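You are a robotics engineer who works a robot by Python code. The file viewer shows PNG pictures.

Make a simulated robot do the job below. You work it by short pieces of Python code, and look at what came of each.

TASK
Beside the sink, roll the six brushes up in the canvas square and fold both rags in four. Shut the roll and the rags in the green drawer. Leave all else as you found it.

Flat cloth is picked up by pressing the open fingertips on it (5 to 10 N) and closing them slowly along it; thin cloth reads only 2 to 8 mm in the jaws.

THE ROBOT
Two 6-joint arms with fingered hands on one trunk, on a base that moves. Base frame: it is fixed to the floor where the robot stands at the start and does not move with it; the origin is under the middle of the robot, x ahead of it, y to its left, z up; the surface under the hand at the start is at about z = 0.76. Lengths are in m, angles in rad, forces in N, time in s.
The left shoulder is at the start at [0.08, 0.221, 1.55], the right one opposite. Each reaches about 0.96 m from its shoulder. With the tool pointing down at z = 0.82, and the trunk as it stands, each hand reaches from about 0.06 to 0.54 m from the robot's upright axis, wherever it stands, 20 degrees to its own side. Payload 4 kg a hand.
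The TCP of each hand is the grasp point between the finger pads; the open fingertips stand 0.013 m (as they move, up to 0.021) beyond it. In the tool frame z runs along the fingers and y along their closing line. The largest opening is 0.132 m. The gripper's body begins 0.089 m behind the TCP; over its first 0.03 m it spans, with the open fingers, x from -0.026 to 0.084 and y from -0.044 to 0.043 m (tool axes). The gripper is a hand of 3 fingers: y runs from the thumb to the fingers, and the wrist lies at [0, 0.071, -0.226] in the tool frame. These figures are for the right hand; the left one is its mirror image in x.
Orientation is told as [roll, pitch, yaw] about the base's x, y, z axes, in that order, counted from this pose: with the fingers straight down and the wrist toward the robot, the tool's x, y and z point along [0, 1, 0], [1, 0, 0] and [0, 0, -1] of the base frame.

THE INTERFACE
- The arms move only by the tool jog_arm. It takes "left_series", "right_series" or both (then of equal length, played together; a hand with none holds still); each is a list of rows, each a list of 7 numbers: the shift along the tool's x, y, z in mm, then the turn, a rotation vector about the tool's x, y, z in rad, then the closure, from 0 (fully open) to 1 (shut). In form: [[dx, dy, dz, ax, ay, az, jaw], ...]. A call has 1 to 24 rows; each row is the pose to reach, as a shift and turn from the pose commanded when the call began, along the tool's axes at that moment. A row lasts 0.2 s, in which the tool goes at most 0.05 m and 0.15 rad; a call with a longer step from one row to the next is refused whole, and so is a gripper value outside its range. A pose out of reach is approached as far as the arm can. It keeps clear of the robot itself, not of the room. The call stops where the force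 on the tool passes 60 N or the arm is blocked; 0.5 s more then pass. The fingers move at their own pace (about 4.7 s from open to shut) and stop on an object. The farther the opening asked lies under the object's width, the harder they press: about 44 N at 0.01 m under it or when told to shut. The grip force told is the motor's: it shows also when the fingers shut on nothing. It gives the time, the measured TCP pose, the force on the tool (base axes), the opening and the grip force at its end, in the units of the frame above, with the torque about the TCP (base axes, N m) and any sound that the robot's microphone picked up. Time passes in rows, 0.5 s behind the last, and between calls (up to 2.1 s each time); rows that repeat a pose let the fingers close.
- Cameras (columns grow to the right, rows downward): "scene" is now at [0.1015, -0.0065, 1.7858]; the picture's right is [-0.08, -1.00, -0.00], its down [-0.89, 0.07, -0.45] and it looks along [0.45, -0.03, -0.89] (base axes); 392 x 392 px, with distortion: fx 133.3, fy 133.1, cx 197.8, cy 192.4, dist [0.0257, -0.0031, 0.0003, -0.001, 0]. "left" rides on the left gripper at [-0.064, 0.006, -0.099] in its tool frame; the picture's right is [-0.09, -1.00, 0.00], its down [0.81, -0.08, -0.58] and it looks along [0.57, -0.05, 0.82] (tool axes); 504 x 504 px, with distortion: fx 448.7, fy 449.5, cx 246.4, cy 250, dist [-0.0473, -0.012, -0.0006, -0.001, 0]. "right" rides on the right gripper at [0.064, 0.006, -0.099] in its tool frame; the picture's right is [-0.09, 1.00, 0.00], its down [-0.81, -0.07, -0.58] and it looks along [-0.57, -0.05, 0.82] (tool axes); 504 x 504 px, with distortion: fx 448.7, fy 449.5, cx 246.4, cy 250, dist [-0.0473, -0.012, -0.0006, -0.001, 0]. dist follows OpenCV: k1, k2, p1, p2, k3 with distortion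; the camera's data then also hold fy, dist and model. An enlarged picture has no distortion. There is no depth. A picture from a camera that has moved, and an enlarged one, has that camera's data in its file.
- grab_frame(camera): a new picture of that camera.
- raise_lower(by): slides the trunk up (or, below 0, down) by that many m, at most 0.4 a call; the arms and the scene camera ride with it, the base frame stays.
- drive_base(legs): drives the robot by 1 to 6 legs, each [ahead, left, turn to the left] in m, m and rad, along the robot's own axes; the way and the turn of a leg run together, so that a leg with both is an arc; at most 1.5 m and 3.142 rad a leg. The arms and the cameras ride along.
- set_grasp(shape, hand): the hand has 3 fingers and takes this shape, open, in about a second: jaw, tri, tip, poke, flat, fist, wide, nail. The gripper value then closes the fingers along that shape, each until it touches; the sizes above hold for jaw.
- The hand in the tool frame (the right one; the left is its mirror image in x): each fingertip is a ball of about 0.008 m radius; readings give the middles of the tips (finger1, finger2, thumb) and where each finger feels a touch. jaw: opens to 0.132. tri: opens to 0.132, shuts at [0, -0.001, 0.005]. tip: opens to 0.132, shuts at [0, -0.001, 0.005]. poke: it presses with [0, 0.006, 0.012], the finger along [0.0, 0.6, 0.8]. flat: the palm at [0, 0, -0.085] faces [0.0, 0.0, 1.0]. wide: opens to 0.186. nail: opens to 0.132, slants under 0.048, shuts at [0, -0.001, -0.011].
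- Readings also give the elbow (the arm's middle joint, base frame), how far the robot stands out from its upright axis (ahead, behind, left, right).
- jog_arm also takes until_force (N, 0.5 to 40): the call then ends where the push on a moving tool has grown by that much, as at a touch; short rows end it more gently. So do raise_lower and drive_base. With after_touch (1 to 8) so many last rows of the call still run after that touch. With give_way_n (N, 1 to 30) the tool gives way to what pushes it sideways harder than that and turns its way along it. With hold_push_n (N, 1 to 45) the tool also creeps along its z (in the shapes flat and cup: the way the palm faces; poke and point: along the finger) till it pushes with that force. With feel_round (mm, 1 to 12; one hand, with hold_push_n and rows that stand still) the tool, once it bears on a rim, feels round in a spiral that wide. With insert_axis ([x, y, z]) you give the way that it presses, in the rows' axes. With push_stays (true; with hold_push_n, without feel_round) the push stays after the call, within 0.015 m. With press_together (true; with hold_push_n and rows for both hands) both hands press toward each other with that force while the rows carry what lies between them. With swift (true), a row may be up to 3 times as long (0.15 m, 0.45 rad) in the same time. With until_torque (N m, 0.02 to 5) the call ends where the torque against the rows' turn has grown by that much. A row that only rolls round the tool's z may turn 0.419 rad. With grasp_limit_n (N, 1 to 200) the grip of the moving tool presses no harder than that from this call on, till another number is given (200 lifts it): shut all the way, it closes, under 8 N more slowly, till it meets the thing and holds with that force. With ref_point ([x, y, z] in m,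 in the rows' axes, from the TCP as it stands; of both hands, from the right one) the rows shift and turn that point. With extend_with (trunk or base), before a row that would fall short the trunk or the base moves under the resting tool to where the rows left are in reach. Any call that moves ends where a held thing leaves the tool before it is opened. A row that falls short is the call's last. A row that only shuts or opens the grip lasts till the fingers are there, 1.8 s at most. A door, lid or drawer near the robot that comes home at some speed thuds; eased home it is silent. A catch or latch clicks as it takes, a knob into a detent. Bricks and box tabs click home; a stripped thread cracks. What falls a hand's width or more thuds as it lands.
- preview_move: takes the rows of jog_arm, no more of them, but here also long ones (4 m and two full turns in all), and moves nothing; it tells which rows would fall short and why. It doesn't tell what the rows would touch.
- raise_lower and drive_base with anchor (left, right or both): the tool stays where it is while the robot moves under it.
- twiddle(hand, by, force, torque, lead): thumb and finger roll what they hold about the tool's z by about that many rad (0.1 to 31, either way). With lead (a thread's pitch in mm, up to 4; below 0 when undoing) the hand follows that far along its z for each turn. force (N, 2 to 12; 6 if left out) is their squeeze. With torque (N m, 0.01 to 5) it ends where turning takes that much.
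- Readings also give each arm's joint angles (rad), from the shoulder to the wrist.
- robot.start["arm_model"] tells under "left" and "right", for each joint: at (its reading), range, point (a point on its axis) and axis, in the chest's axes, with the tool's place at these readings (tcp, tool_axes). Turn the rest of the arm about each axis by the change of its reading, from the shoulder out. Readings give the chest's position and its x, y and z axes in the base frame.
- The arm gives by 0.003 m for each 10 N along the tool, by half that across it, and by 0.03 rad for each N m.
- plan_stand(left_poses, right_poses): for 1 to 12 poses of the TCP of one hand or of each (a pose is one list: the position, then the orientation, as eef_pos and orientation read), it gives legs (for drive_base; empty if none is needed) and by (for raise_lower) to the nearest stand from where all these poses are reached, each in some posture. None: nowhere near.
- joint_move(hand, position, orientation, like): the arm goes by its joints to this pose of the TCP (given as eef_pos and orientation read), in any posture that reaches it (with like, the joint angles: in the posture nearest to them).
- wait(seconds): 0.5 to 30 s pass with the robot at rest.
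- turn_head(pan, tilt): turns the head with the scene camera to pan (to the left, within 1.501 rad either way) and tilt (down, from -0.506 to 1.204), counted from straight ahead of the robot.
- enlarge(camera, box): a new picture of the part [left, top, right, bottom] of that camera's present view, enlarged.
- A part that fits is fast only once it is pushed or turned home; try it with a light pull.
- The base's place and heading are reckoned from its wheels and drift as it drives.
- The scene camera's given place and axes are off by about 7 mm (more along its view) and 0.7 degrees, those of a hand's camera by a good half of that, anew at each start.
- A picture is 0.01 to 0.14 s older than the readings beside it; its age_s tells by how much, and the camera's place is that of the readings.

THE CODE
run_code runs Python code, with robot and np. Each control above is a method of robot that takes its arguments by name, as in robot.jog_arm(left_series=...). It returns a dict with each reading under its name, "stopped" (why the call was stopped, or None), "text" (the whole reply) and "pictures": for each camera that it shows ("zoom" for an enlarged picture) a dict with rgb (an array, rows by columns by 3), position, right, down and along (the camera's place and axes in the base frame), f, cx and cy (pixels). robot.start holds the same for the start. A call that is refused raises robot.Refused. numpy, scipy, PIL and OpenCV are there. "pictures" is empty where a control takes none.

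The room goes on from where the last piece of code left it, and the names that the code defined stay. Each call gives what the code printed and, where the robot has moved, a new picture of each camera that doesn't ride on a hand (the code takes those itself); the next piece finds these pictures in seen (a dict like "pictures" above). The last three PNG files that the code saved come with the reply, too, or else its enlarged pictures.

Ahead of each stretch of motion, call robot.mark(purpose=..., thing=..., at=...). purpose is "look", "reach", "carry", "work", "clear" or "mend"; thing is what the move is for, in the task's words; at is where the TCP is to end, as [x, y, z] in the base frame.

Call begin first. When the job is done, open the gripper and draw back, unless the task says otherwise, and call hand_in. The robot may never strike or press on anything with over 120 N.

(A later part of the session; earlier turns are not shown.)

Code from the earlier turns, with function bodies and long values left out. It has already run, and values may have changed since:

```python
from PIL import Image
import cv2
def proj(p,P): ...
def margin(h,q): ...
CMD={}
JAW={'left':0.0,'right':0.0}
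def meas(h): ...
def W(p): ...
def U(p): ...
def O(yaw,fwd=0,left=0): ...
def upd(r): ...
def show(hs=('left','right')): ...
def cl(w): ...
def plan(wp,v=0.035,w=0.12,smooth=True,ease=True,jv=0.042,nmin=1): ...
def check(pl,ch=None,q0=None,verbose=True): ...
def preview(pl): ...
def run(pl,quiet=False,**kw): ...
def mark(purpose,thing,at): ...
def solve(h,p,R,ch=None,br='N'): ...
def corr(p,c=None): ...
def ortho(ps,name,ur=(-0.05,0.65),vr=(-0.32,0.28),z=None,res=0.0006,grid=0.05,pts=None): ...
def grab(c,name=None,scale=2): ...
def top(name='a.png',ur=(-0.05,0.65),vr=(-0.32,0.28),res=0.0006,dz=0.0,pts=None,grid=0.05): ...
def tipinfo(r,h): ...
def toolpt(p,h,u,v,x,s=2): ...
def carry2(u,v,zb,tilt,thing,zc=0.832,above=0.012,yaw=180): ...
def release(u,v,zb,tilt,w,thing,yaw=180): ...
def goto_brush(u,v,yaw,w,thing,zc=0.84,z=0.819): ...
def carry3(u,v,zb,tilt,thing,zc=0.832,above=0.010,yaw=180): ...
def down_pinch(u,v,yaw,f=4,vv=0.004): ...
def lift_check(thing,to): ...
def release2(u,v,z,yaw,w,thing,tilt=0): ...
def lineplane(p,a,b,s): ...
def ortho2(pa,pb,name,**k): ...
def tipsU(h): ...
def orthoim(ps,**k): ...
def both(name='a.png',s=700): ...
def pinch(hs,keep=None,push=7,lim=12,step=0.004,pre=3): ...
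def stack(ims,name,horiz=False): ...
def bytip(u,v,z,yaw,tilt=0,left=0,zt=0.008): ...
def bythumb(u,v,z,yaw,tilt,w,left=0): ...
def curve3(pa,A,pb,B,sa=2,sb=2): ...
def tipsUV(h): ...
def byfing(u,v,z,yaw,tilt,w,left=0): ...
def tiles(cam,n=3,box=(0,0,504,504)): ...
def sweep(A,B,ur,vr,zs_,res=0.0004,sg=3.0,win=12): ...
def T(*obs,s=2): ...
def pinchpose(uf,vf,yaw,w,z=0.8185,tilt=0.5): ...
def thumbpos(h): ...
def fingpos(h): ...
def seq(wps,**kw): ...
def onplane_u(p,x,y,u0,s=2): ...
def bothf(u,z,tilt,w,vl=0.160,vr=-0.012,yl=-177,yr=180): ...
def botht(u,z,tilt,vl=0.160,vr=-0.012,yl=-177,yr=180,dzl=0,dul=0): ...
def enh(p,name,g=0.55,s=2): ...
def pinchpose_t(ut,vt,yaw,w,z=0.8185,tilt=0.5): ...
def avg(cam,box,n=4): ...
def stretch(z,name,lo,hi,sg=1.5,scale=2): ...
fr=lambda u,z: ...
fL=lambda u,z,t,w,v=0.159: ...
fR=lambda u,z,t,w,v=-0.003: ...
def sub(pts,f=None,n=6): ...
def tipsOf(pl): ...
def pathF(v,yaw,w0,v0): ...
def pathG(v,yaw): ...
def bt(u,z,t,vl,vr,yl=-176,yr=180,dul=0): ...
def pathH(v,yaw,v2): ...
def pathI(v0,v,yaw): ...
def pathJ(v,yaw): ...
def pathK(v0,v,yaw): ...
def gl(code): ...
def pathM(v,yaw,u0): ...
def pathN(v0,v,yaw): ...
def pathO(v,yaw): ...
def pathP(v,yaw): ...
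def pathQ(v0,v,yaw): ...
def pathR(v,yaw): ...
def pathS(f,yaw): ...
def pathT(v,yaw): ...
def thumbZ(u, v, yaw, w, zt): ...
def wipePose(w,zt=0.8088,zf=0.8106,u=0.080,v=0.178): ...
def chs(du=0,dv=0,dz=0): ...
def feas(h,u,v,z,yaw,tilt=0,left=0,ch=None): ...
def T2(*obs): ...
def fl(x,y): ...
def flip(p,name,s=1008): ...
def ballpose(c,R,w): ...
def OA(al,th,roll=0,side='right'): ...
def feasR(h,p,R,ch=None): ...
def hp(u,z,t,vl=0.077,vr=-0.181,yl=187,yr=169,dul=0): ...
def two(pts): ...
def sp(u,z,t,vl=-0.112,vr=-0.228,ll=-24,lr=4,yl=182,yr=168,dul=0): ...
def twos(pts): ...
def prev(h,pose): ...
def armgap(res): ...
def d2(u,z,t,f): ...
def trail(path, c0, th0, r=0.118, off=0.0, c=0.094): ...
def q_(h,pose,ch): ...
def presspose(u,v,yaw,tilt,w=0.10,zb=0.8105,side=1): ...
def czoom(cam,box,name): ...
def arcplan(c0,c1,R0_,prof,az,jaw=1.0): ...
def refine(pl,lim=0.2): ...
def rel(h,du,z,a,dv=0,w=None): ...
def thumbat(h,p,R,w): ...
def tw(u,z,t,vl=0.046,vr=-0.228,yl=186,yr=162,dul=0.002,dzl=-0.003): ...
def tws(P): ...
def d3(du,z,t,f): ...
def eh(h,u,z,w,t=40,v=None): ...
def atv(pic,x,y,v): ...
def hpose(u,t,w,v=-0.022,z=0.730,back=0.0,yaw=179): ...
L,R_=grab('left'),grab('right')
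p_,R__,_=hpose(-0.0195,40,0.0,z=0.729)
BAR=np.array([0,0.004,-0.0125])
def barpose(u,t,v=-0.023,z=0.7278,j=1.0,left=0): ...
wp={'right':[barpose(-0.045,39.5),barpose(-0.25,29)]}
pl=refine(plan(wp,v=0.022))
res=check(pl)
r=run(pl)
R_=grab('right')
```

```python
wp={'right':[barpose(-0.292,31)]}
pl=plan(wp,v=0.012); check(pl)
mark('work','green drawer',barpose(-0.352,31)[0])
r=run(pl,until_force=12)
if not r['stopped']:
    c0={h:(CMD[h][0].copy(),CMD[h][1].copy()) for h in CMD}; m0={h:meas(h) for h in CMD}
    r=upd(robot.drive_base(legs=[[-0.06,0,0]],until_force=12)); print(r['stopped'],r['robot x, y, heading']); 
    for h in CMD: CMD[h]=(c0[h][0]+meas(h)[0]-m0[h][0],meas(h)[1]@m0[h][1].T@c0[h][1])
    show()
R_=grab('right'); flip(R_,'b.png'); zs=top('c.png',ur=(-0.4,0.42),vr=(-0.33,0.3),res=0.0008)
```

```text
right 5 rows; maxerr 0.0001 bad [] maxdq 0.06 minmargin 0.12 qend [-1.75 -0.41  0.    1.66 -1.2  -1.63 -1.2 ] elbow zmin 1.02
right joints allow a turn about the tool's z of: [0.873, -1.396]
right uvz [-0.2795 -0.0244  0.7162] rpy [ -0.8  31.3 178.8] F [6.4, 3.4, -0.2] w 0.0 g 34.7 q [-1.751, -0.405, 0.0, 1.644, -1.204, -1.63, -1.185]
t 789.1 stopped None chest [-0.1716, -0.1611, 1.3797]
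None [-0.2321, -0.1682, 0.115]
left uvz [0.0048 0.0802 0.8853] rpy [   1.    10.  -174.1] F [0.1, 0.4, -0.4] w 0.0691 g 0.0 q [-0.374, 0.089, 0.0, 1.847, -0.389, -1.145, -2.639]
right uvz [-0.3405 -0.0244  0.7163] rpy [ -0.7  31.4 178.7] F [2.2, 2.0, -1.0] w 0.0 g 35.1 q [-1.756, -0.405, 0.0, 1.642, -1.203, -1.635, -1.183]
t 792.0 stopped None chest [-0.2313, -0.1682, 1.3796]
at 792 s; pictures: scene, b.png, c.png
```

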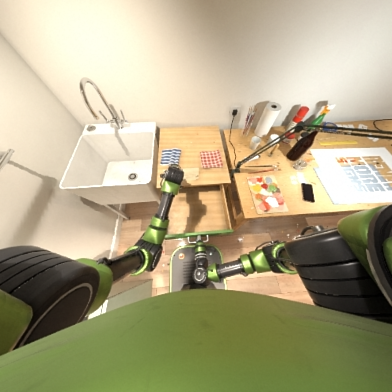

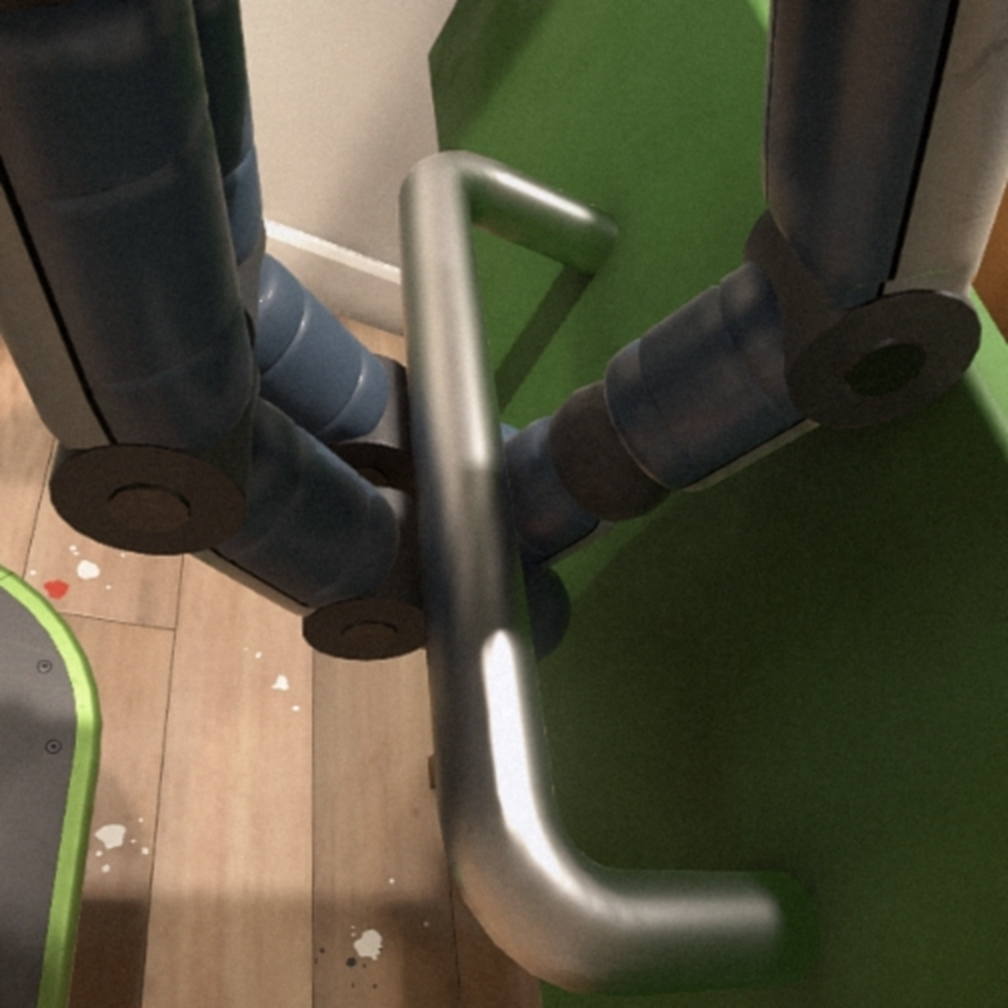

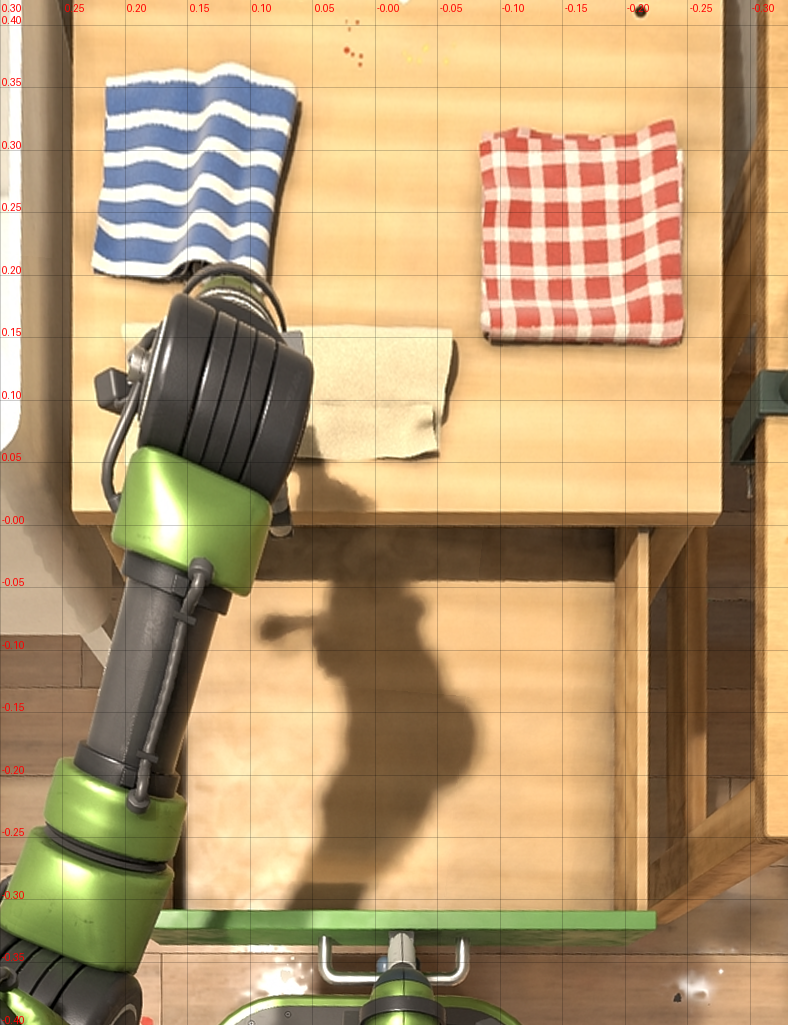

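```python
L1=L; L2=grab('left'); flip(L1,'a.png'); flip(L2,'b.png')
zs=top('c.png',ur=(0.0,0.2),vr=(-0.1,0.24),res=0.00035,dz=0.01,grid=0.02)
```

```text
at 792 s; pictures: a.png, b.png, c.png
```

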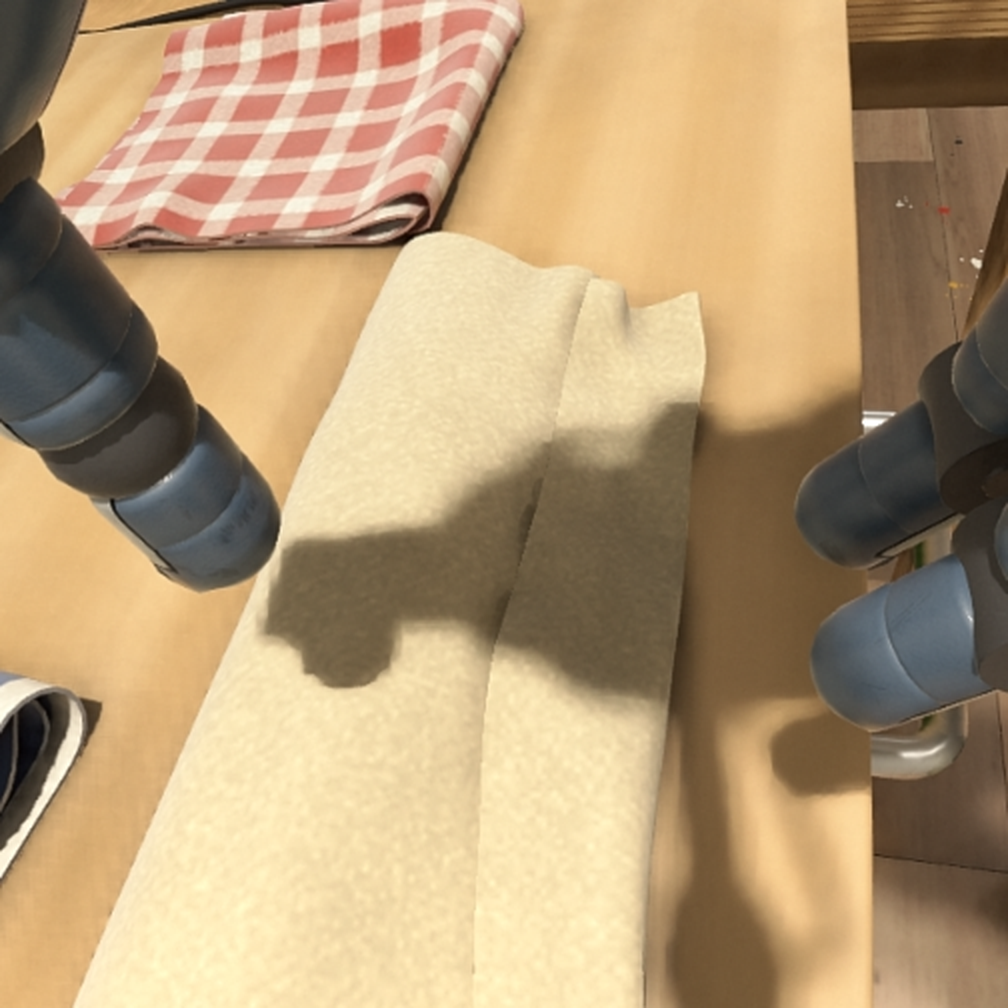

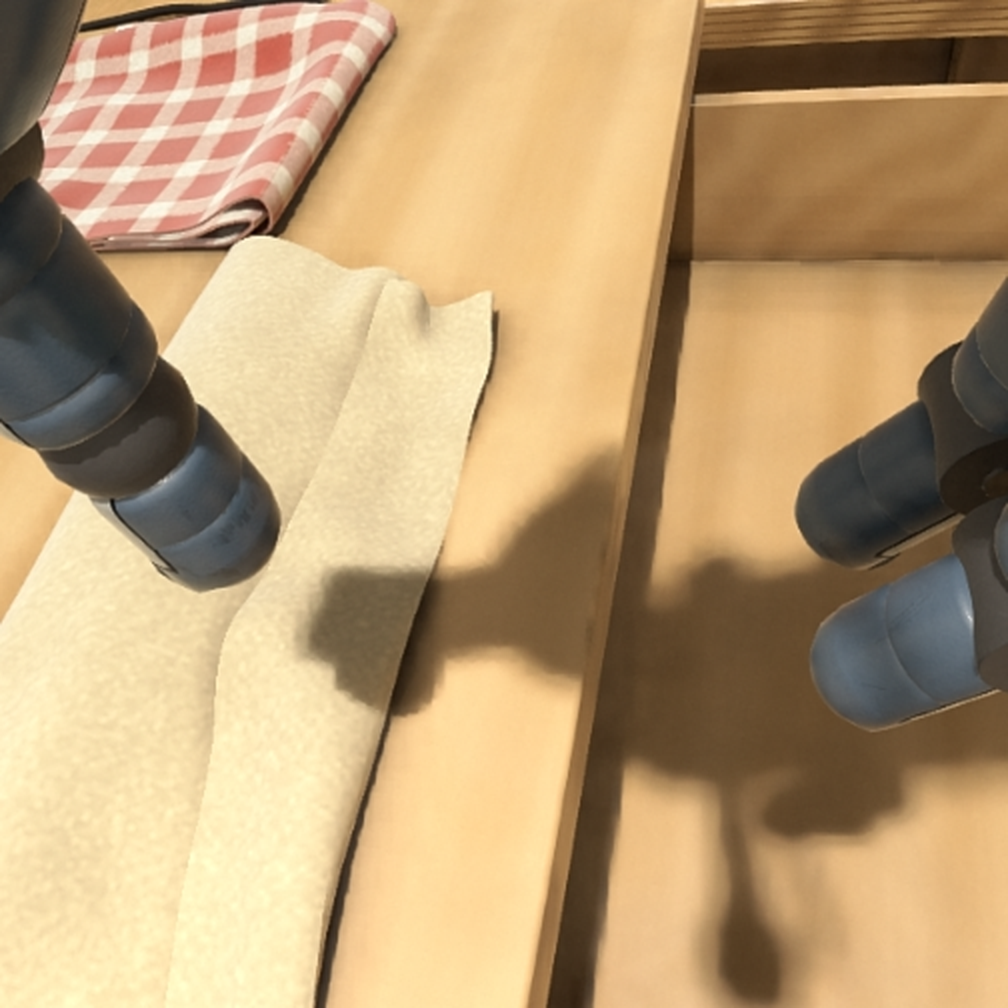

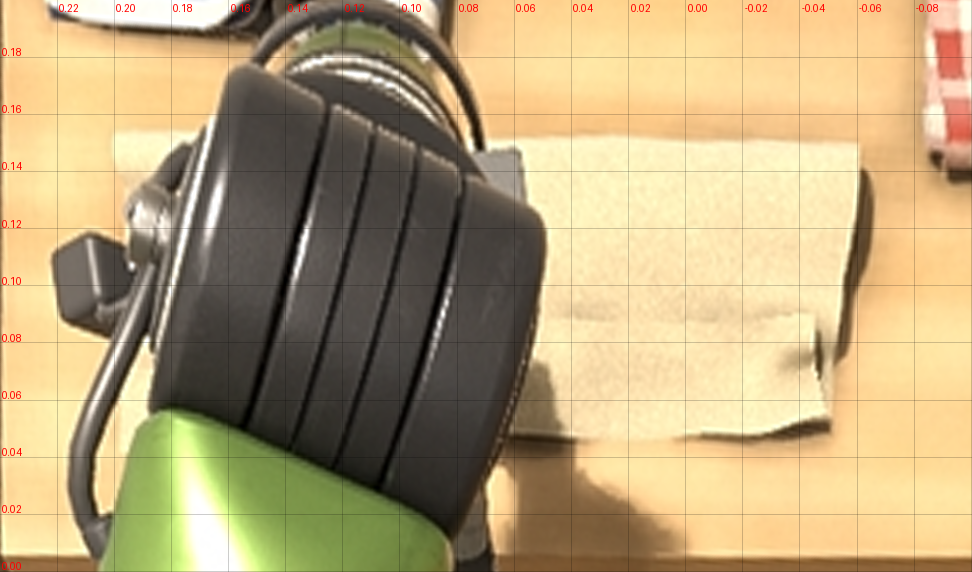

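```python
def sweep(A,B,ur,vr,zr,res=0.0004,win=13):
    best=None; Z=None
    for z in zr:
        a=ortho([A],None,ur,vr,z,res,0).astype(np.float32).mean(2); b=ortho([B],None,ur,vr,z,res,0).astype(np.float32).mean(2)
        m=((a>0)&(b>0)).astype(np.float32)
        a=np.log(a+5); b=np.log(b+5); a=cv2.GaussianBlur(a,(0,0),0.8)-cv2.GaussianBlur(a,(0,0),3); b=cv2.GaussianBlur(b,(0,0),0.8)-cv2.GaussianBlur(b,(0,0),3)
        a=np.clip(a,-0.02,0.02); b=np.clip(b,-0.02,0.02)
        f=lambda x:cv2.blur(x,(win*4,win)); s=f(a*b)/np.sqrt(f(a*a)*f(b*b)+1e-12)*(f(m)>0.99)
        if best is None: best=s; Z=np.full_like(s,z)
        else: Z[s>best]=z; best=np.maximum(best,s)
    return Z,best
ur=(0.0,0.17); vr=(-0.07,0.16)
Z_,B_=sweep(L1,L2,ur,vr,np.arange(0.794,0.85,0.0007))
us=np.arange(ur[1],ur[0],-0.0004); vs=np.arange(vr[1],vr[0],-0.0004)
im=cv2.applyColorMap(np.clip((Z_-0.794)/0.05*255,0,255).astype(np.uint8),cv2.COLORMAP_JET)[...,::-1].copy(); im[B_<0.35]=0
Image.fromarray(im).resize((im.shape[1]*2,im.shape[0]*2),Image.NEAREST).save('a.png')
for v in (0.0,0.03,0.06,0.09,0.12):
    j=np.argmin(abs(vs-v)); print(v,[(round(us[i],3),round(float(Z_[i,j]),3)) for i in range(len(us)-1,0,-15) if B_[i,j]>0.35])
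print('flap corner',T2((L1,*fl(592,278),2),(L2,*fl(388,279),2)),'apex corner',T2((L1,*fl(697,292),2),(L2,*fl(490,291),2)))
print('wall top/floor at v=-0.219',atv(L2,*fl(850,96),-0.219),atv(L2,*fl(850,261),-0.219))
```

```text
0.0 [(np.float64(0.0), 0.832), (np.float64(0.018), 0.844), (np.float64(0.03), 0.84), (np.float64(0.036), 0.838), (np.float64(0.042), 0.835), (np.float64(0.048), 0.802), (np.float64(0.054), 0.803), (np.float64(0.06), 0.804), (np.float64(0.066), 0.849), (np.float64(0.072), 0.804), (np.float64(0.078), 0.808), (np.float64(0.09), 0.814), (np.float64(0.096), 0.818), (np.float64(0.102), 0.822), (np.float64(0.108), 0.826), (np.float64(0.114), 0.828), (np.float64(0.138), 0.837), (np.float64(0.144), 0.826)]
0.03 [(np.float64(0.0), 0.812), (np.float64(0.036), 0.822), (np.float64(0.048), 0.805), (np.float64(0.054), 0.804), (np.float64(0.078), 0.814), (np.float64(0.084), 0.816), (np.float64(0.09), 0.835), (np.float64(0.138), 0.817)]
0.06 [(np.float64(0.0), 0.842), (np.float64(0.042), 0.814), (np.float64(0.048), 0.808), (np.float64(0.054), 0.809), (np.float64(0.06), 0.814), (np.float64(0.066), 0.813), (np.float64(0.072), 0.804), (np.float64(0.084), 0.819), (np.float64(0.126), 0.832), (np.float64(0.132), 0.832), (np.float64(0.138), 0.828)]
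0.09 [(np.float64(0.0), 0.825), (np.float64(0.012), 0.801), (np.float64(0.036), 0.822), (np.float64(0.048), 0.805), (np.float64(0.054), 0.804), (np.float64(0.06), 0.817), (np.float64(0.066), 0.816), (np.float64(0.072), 0.815), (np.float64(0.078), 0.814), (np.float64(0.084), 0.814), (np.float64(0.09), 0.817), (np.float64(0.096), 0.822), (np.float64(0.102), 0.827), (np.float64(0.108), 0.831)]
0.12 [(np.float64(0.09), 0.818), (np.float64(0.096), 0.821), (np.float64(0.102), 0.826)]
flap corner (array([ 0.0836, -0.0469,  0.8215]), [[-0.0, 0.4], [0.0, -0.3]]) apex corner (array([ 0.0562, -0.0525,  0.8119]), [[-0.0, 0.5], [0.0, -0.5]])
wall top/floor at v=-0.219 [-0.0503 -0.219   0.771 ] [-0.0587 -0.219   0.6868]
at 792 s; pictures: a.png
```

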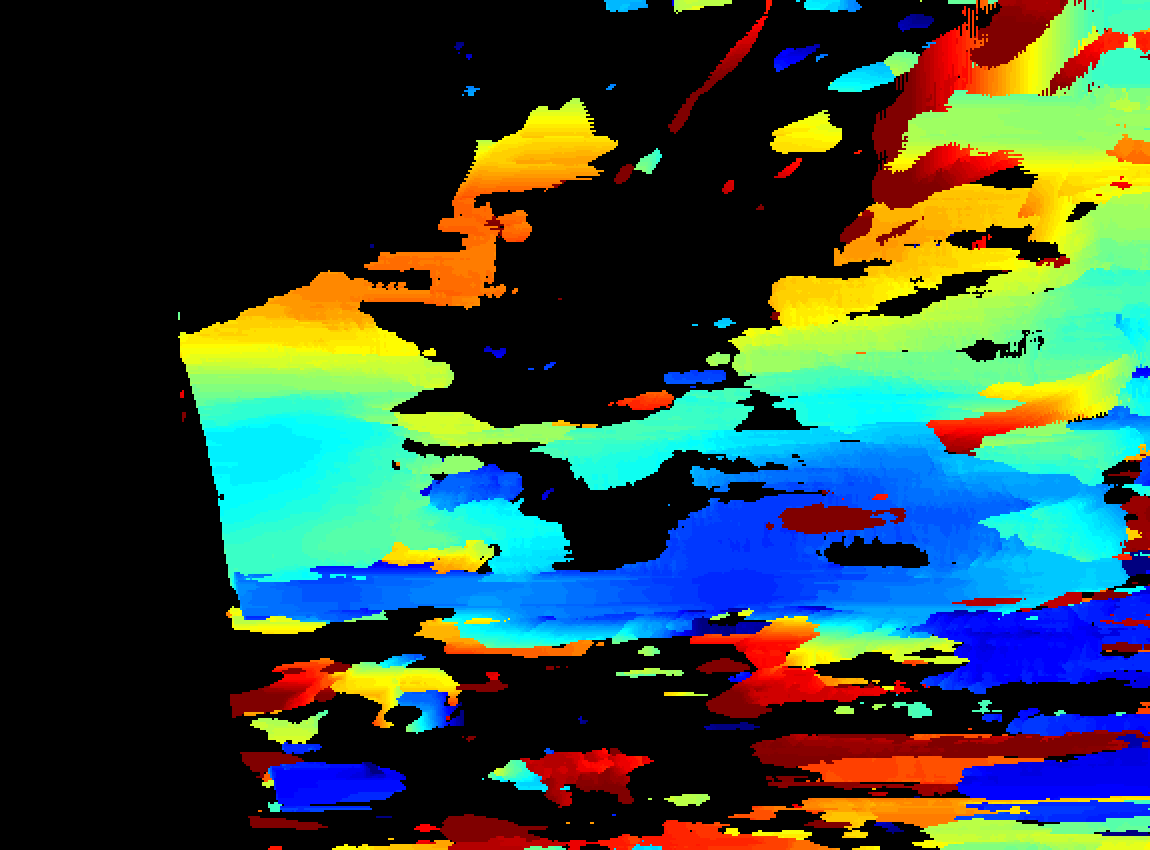

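```python
ZF=0.686
p0,R0r=CMD['right']
wp={'right':[(p0+R0r@np.array([0,0.007,-0.003]),R0r,cl(0.024)),(W([-0.356,-0.024,0.741]),O(179,28,0),cl(0.028)),(W([-0.352,-0.028,0.795]),O(178,17,0),cl(0.035))]}
pl=refine(plan(wp,v=0.02,jv=0.05)); check(pl); print(preview(pl)['text'][:200])
mark('clear','green drawer',wp['right'][-1][0])
r=run(pl)
if not r['stopped']:
    wp={'right':[(W([-0.28,-0.07,0.87]),O(174,12,0),cl(0.045)),(W([-0.03,-0.15,0.895]),O(168,5,0),cl(0.06)),(W([0.12,-0.165,0.885]),O(166,3,0),cl(0.07))],
        'left':[(W([0.03,0.078,0.885]),O(185,13,0),cl(0.075)),(W([0.085,0.074,0.875]),O(183,19,0),cl(0.085)),byfing(0.071,0.072,0.832,182,22,0.09)]}
    pl=refine(plan(wp,v=0.04)); res=check(pl); print(armgap(res)); print(preview(pl)['text'][:200])
    mark('reach','canvas roll',wp['left'][-1][0])
    r=run(pl)
L,R_=grab('left'),grab('right'); flip(L,'a.png'); flip(R_,'b.png'); zs=top('c.png',ur=(-0.4,0.42),vr=(-0.33,0.3),res=0.0008)
```

```text
right 9 rows; maxerr 0.0000 bad [] maxdq 0.11 minmargin 0.08 qend [-1.58 -0.51  0.    2.06 -0.99 -1.58 -1.53] elbow zmin 1.02
every row is in reach
right fingertips at the last pose, as now bent (base frame): [[-0.017, -0.186, 0.79], [-0.02, -0.163, 0.79], [-0.02, -0.175, 0.794]]
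every row is in reach
right fingertips at the last pose, as now bent (base frame): [[-0.017, -0.186, 0.79], [-0.02, -0.163, 0.79], [-0.02, -0.175, 0.794]]
right joints allow a turn about the tool's z of: [0.698, -1.222]
right uvz [-0.3503 -0.0298  0.7918] rpy [ -0.7  17.4 178.1] F [-0.7, 1.7, -0.5] w 0.0355 g 0.2 q [-1.585, -0.513, 0.0, 2.054, -1.002, -1.578, -1.517]
t 795.2 stopped None chest [-0.2323, -0.1683, 1.3797]
right 16 rows; maxerr 0.0001 bad [] maxdq 0.19 minmargin 0.23 qend [-0.14  0.43  0.    1.4  -0.27 -1.13 -2.74] elbow zmin 1.00
left 16 rows; maxerr 0.0002 bad [] maxdq 0.04 minmargin 0.36 qend [-0.32  0.26  0.    1.46 -0.48 -0.72 -2.58] elbow zmin 1.01
min wrist dist 0.219
0.213
every row is in reach
left fingertips at the last pose, as now bent (base frame): [[0.394, -0.009, 0.837], [0.398, -0.032, 0.837], [0.475, -0.008, 0.87]]
right fingertips at the last pose, as now bent (base frame): [[0.44, -0.261, 0.878], [0.443, -0.238, 0.878], [0.493, -0.256, 0.882]]
every row is in reach
left fingertips at the last pose, as now bent (base frame): [[0.394, -0.009, 0.837], [0.398, -0.032, 0.837], [0.475, -0.008, 0.87]]
right fingertips at the last pose, as now bent
left joints allow a turn about the tool's z of: [0.175, -5.76] | right joints allow a turn about the tool's z of: [1.92, -0.175]
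right uvz [ 0.121  -0.1659  0.8842] rpy [ -1.1   3.  166.1] F [-0.5, 1.2, -0.4] w 0.0688 g 0.1 q [-0.136, 0.417, 0.0, 1.424, -0.262, -1.133, -2.74]
left uvz [0.1172 0.0741 0.8573] rpy [   0.6   22.1 -178.1] F [0.6, 0.5, 0.5] w 0.0899 g 0.0 q [-0.321, 0.243, 0.0, 1.485, -0.478, -0.728, -2.59]
t 799.2 stopped None chest [-0.2305, -0.1678, 1.3797]
at 799 s; pictures: scene, a.png, b.png, c.png
```

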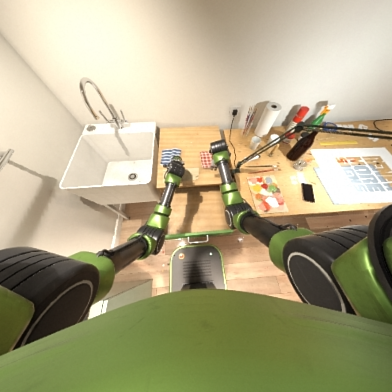

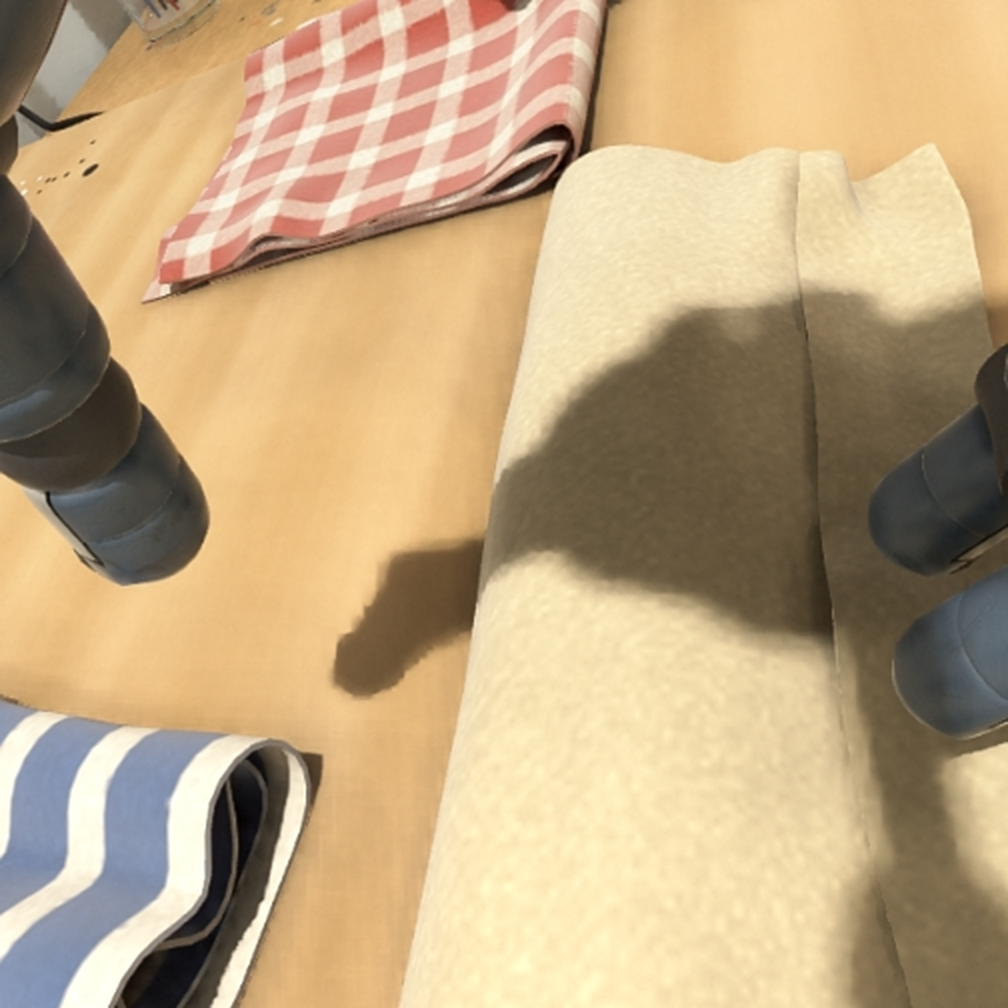

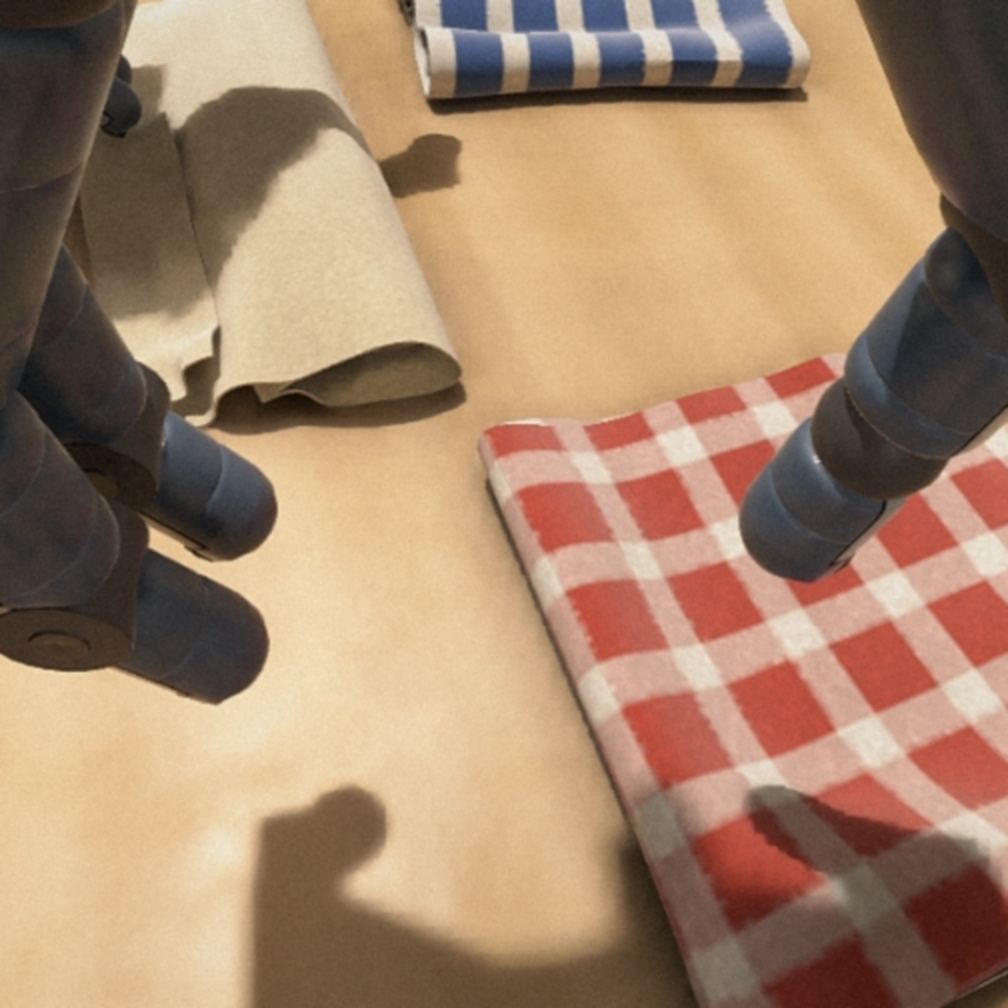

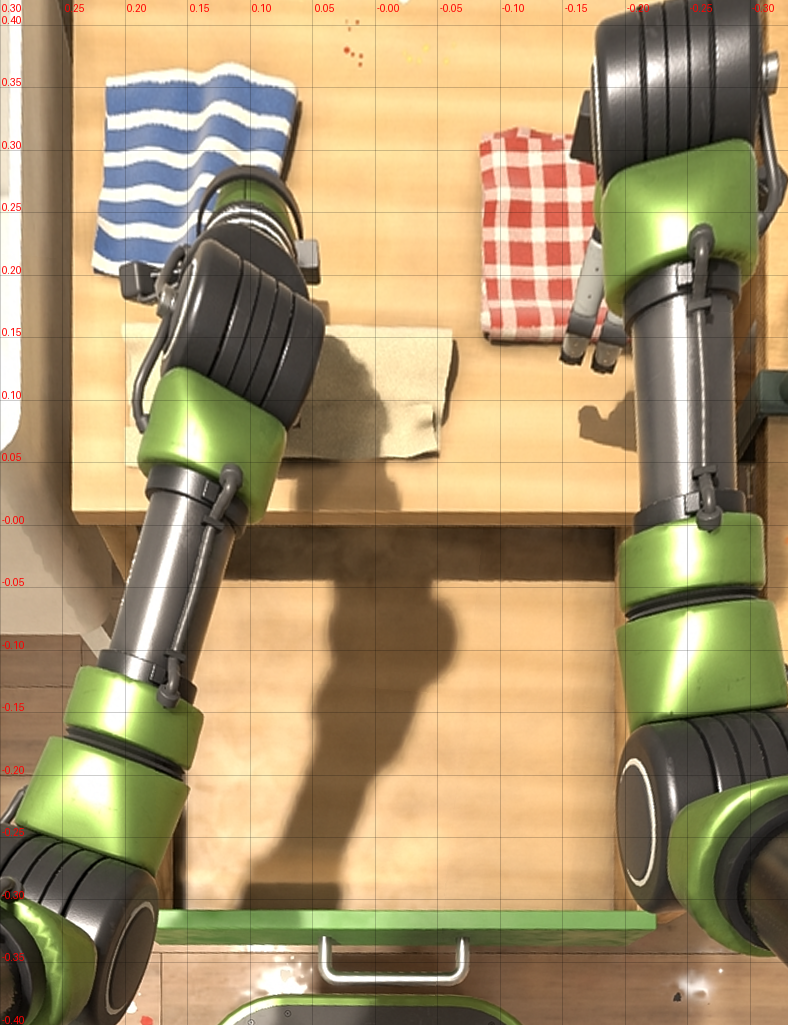

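```python
czoom('right',[150,200,490,540],'a.png'); czoom('right',[60,20,340,300],'b.png')
A=[fl(*p) for p in [(166,115),(178,150),(195,230),(213,300),(220,328)]]
B=[fl(*p) for p in [(800,152),(798,250),(808,370),(820,520),(834,630),(850,750),(880,880),(905,1000)]]
curve3(R_,A,L,B)
for v in (0.06,0.085): print(v, 1007-2*proj(corr(L),np.array([W([0.071,v,0.815])]))[0])
```

```text
(841, 892) [([0.0843, 0.0587, 0.8301], [186.0, 477.0], np.float64(0.7)), ([0.0843, 0.0589, 0.8299], [186.0, 475.0], np.float64(0.7)), ([0.0843, 0.0592, 0.8298], [185.0, 473.0], np.float64(0.7))]
(829, 857) [([0.0852, 0.0512, 0.8216], [187.0, 487.0], np.float64(1.5)), ([0.0852, 0.0514, 0.8215], [187.0, 485.0], np.float64(1.5)), ([0.0852, 0.0517, 0.8213], [187.0, 483.0], np.float64(1.5))]
(812, 777) [([0.0853, 0.0108, 0.8187], [201.0, 656.0], np.float64(0.0)), ([0.0853, 0.0111, 0.8185], [200.0, 654.0], np.float64(0.0)), ([0.0853, 0.0114, 0.8183], [200.0, 652.0], np.float64(0.0))]
(794, 707) [([0.0859, -0.0162, 0.8132], [207.0, 730.0], np.float64(0.0)), ([0.0859, -0.0159, 0.813], [207.0, 728.0], np.float64(0.0)), ([0.0832, 0.0983, 0.7202], [110.0, 47.0], np.float64(0.0))]
(787, 679) [([0.086, -0.0269, 0.8117], [209.0, 757.0], np.float64(0.0)), ([0.086, -0.0266, 0.8114], [209.0, 755.0], np.float64(0.0)), ([0.0829, 0.103, 0.6996], [102.0, 9.0], np.float64(0.0))]
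0.06 [922.56532521 581.73191624]
0.085 [943.40614984 737.13713955]
at 799 s; pictures: a.png, b.png
```

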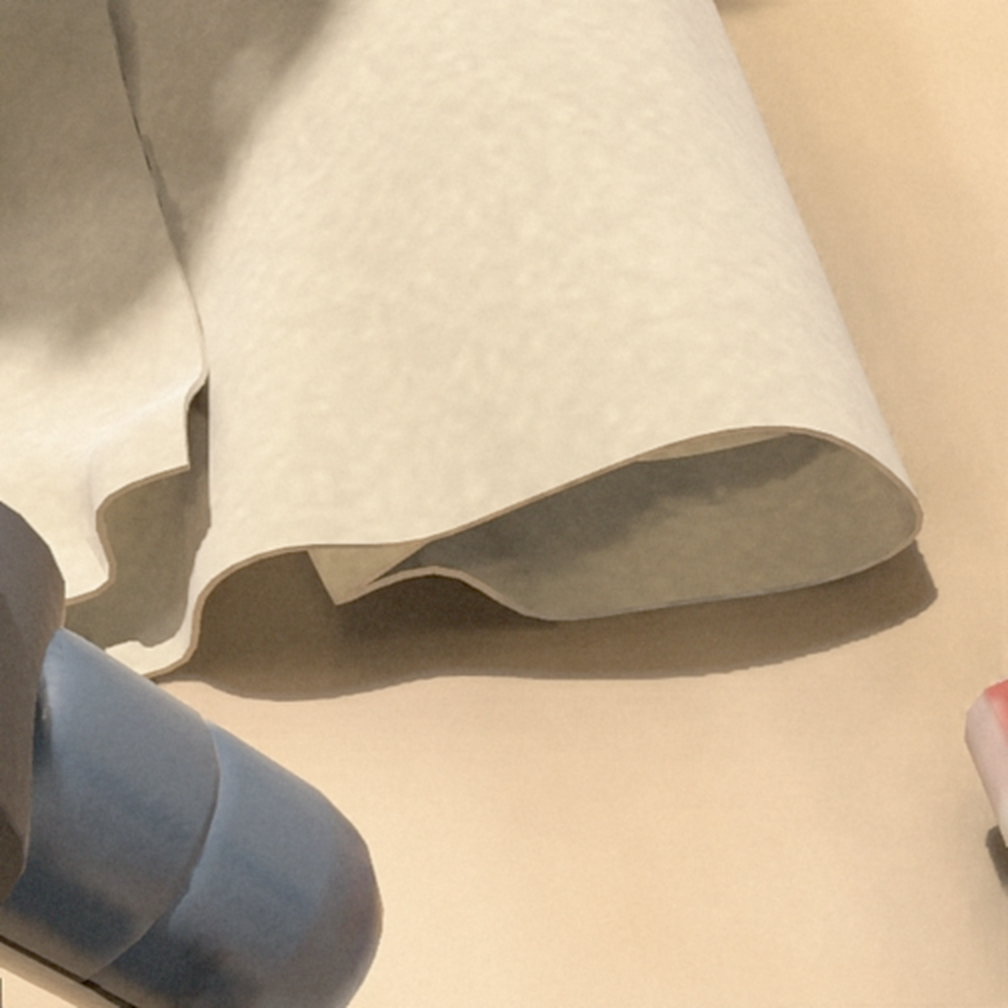

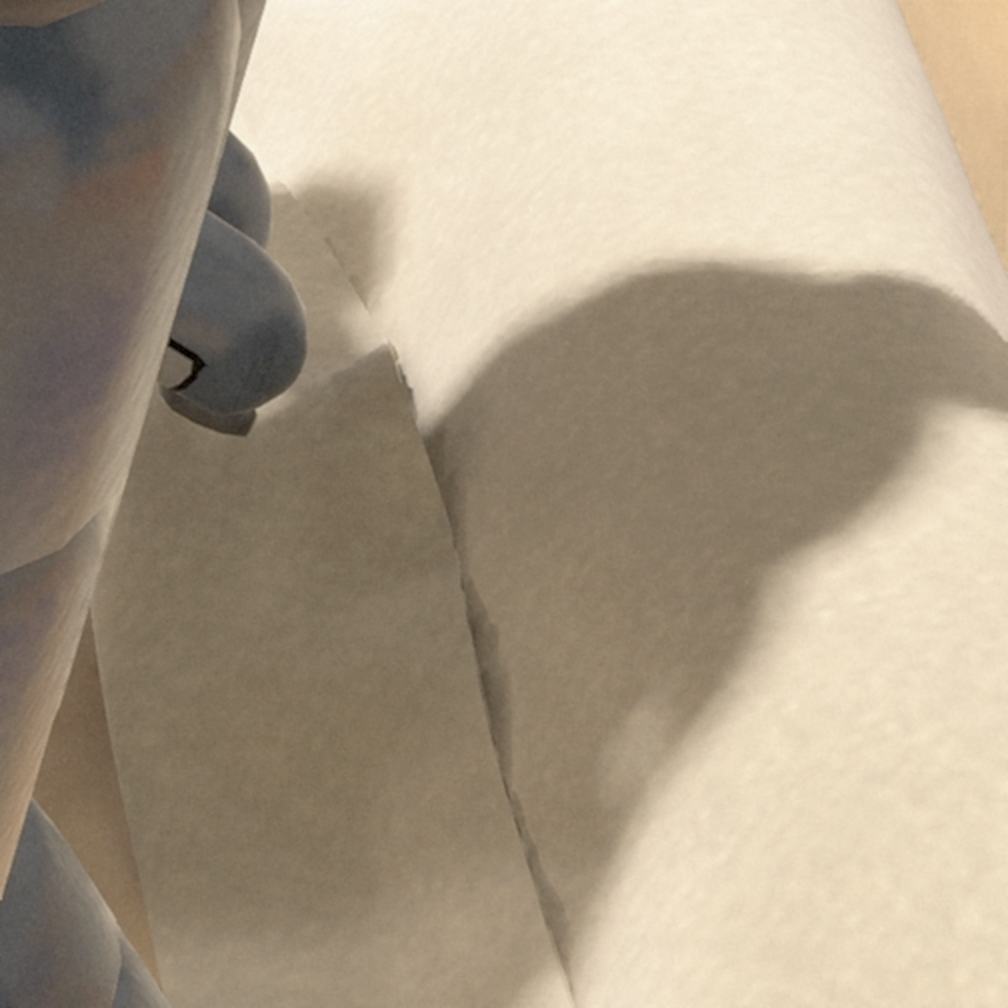

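```python
wp={'left':[byfing(0.070,0.072,0.812,182,22,0.09),byfing(0.069,0.072,0.806,182,22,0.09)]}
pl=plan(wp,v=0.007,ease=False); check(pl)
mark('work','canvas roll',byfing(0.034,0.072,0.81,182,22,0.09)[0])
r=run(pl,until_force=3,grasp_limit_n=1); tipinfo(r,'left'); print(np.round(tipsU('left'),4))
L=grab('left'); flip(L,'a.png'); R_=grab('right'); czoom('right',[40,20,520,500],'b.png')
```

```text
left 4 rows; maxerr 0.0001 bad [] maxdq 0.04 minmargin 0.43 qend [-0.32  0.25  0.    1.39 -0.53 -0.66 -2.52] elbow zmin 1.03
left joints allow a turn about the tool's z of: [0.175, -5.76] | stopped in row 4 (left hand): the force on the tool changed by as much as was asked; the commanded pose now lies on the row's line, as far along as the tool got
left uvz [0.1159 0.0737 0.8353] rpy [   0.6   21.9 -178.1] F [1.1, 1.2, 1.1] w 0.0899 g 0.1 q [-0.323, 0.239, 0.0, 1.429, -0.511, -0.677, -2.546]
t 801.0 stopped stopped in row 4 (left hand): the force on the tool changed by as much as was asked; the commanded pose now lies on the row's line, as far along as the tool got chest [-0.2298, -0.1677, 1.3796]
left tips z-ZT [0.0104, 0.0113, 0.0517] tool [[-0.012, 0.0539, 0.0051], [0.0124, 0.052, 0.0051], [0.0007, -0.0538, 0.004]] touch None meanF None
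[[0.0675 0.084  0.8104]
 [0.07   0.0597 0.8113]
 [0.1673 0.0747 0.8517]]
at 801 s; pictures: scene, a.png, b.png
```

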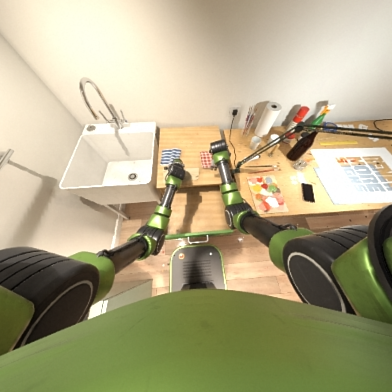

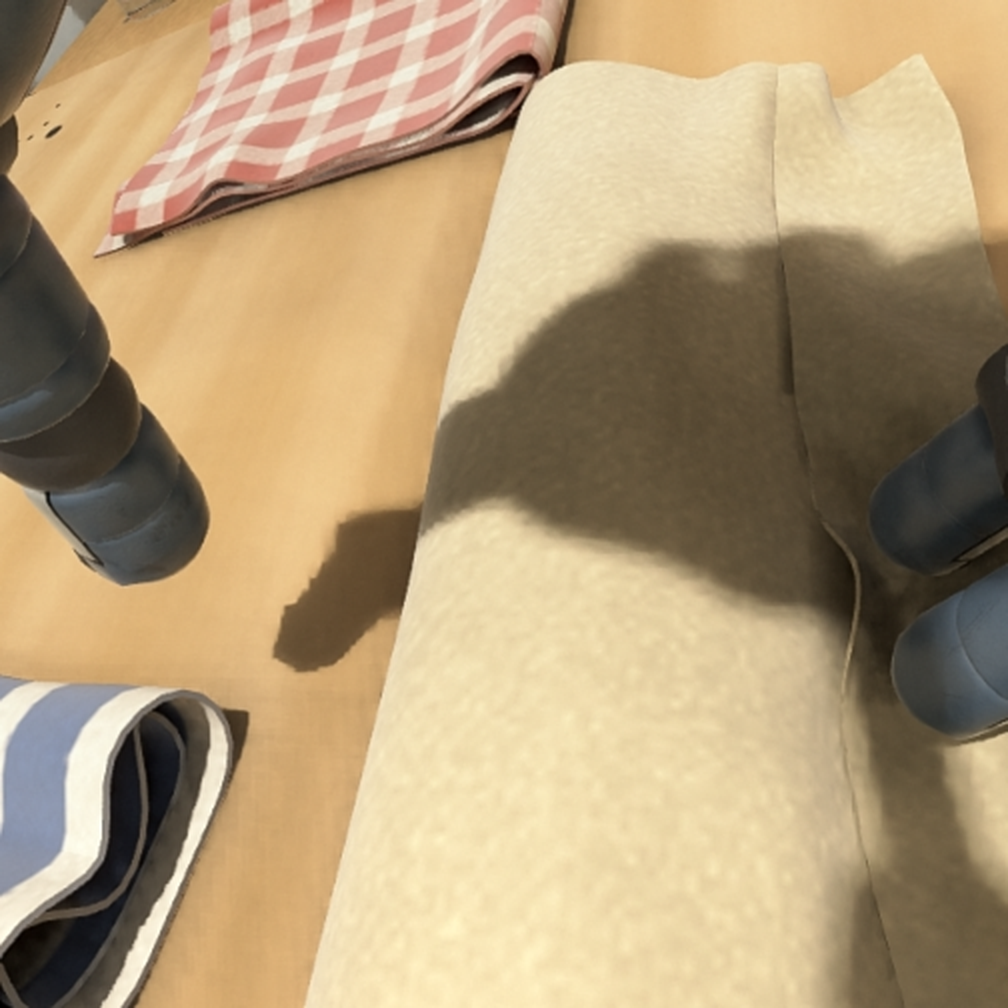

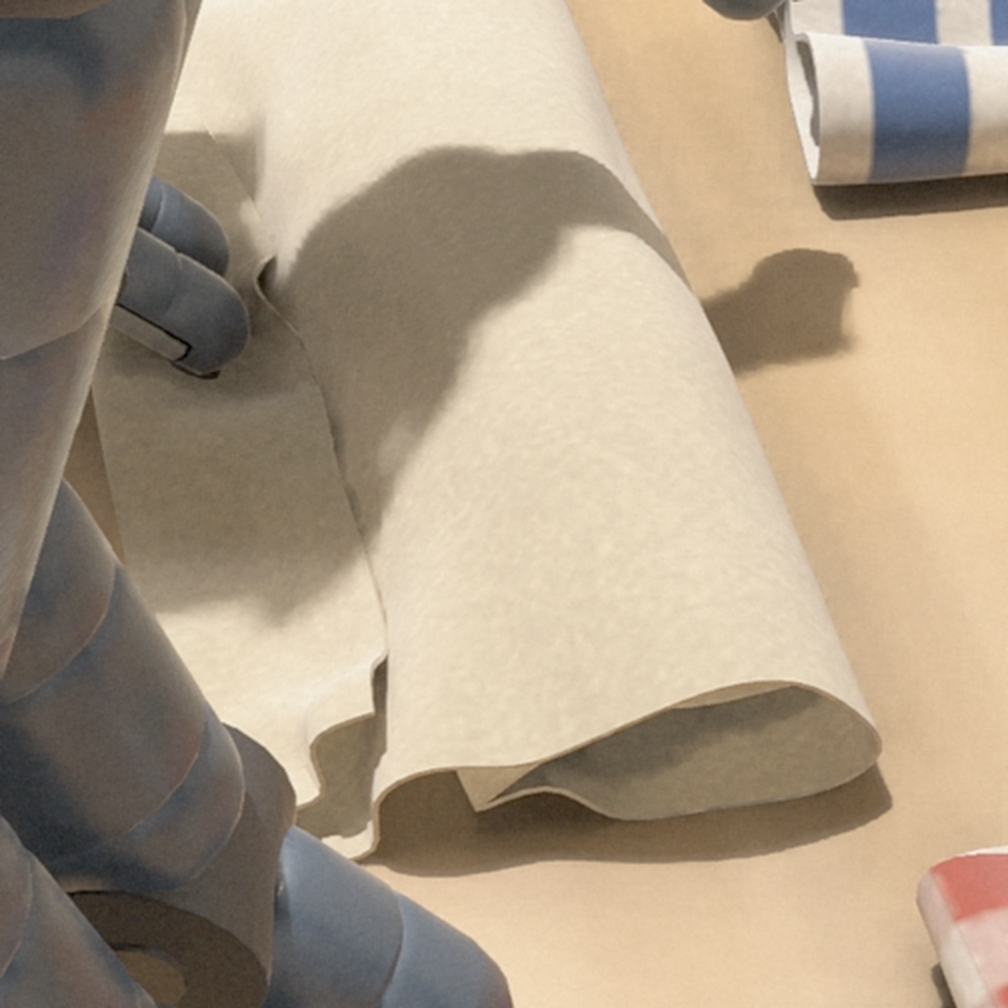

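```python
p0,R0l=CMD['left']; d=W([-0.034,0,0])-W([0,0,0])
pl={'left':[(p0,R0l,JAW['left'])]+[(p0+d*f,R0l,JAW['left']) for f in (0.12,0.33,0.56,0.8,1.0)]}
r=run(pl,hold_push_n=3); tipinfo(r,'left'); print(np.round(tipsU('left'),4))
L=grab('left'); flip(L,'a.png'); R_=grab('right'); czoom('right',[20,20,500,500],'b.png')
```

```text
left joints allow a turn about the tool's z of: [0.175, -5.76]
left uvz [0.0868 0.0742 0.8339] rpy [   0.7   22.  -178.1] F [3.7, 1.0, 10.9] w 0.087 g 0.0 q [-0.342, 0.164, 0.0, 1.522, -0.522, -0.702, -2.534]
t 802.8 stopped None chest [-0.2312, -0.1679, 1.3798]
left tips z-ZT [0.01, 0.0099, 0.0504] tool [[-0.012, 0.0516, 0.0048], [0.0119, 0.0499, 0.0059], [0.0007, -0.0538, 0.004]] touch None meanF None
[[0.0405 0.0846 0.81  ]
 [0.0432 0.0608 0.8099]
 [0.1382 0.0751 0.8504]]
at 803 s; pictures: scene, a.png, b.png
```

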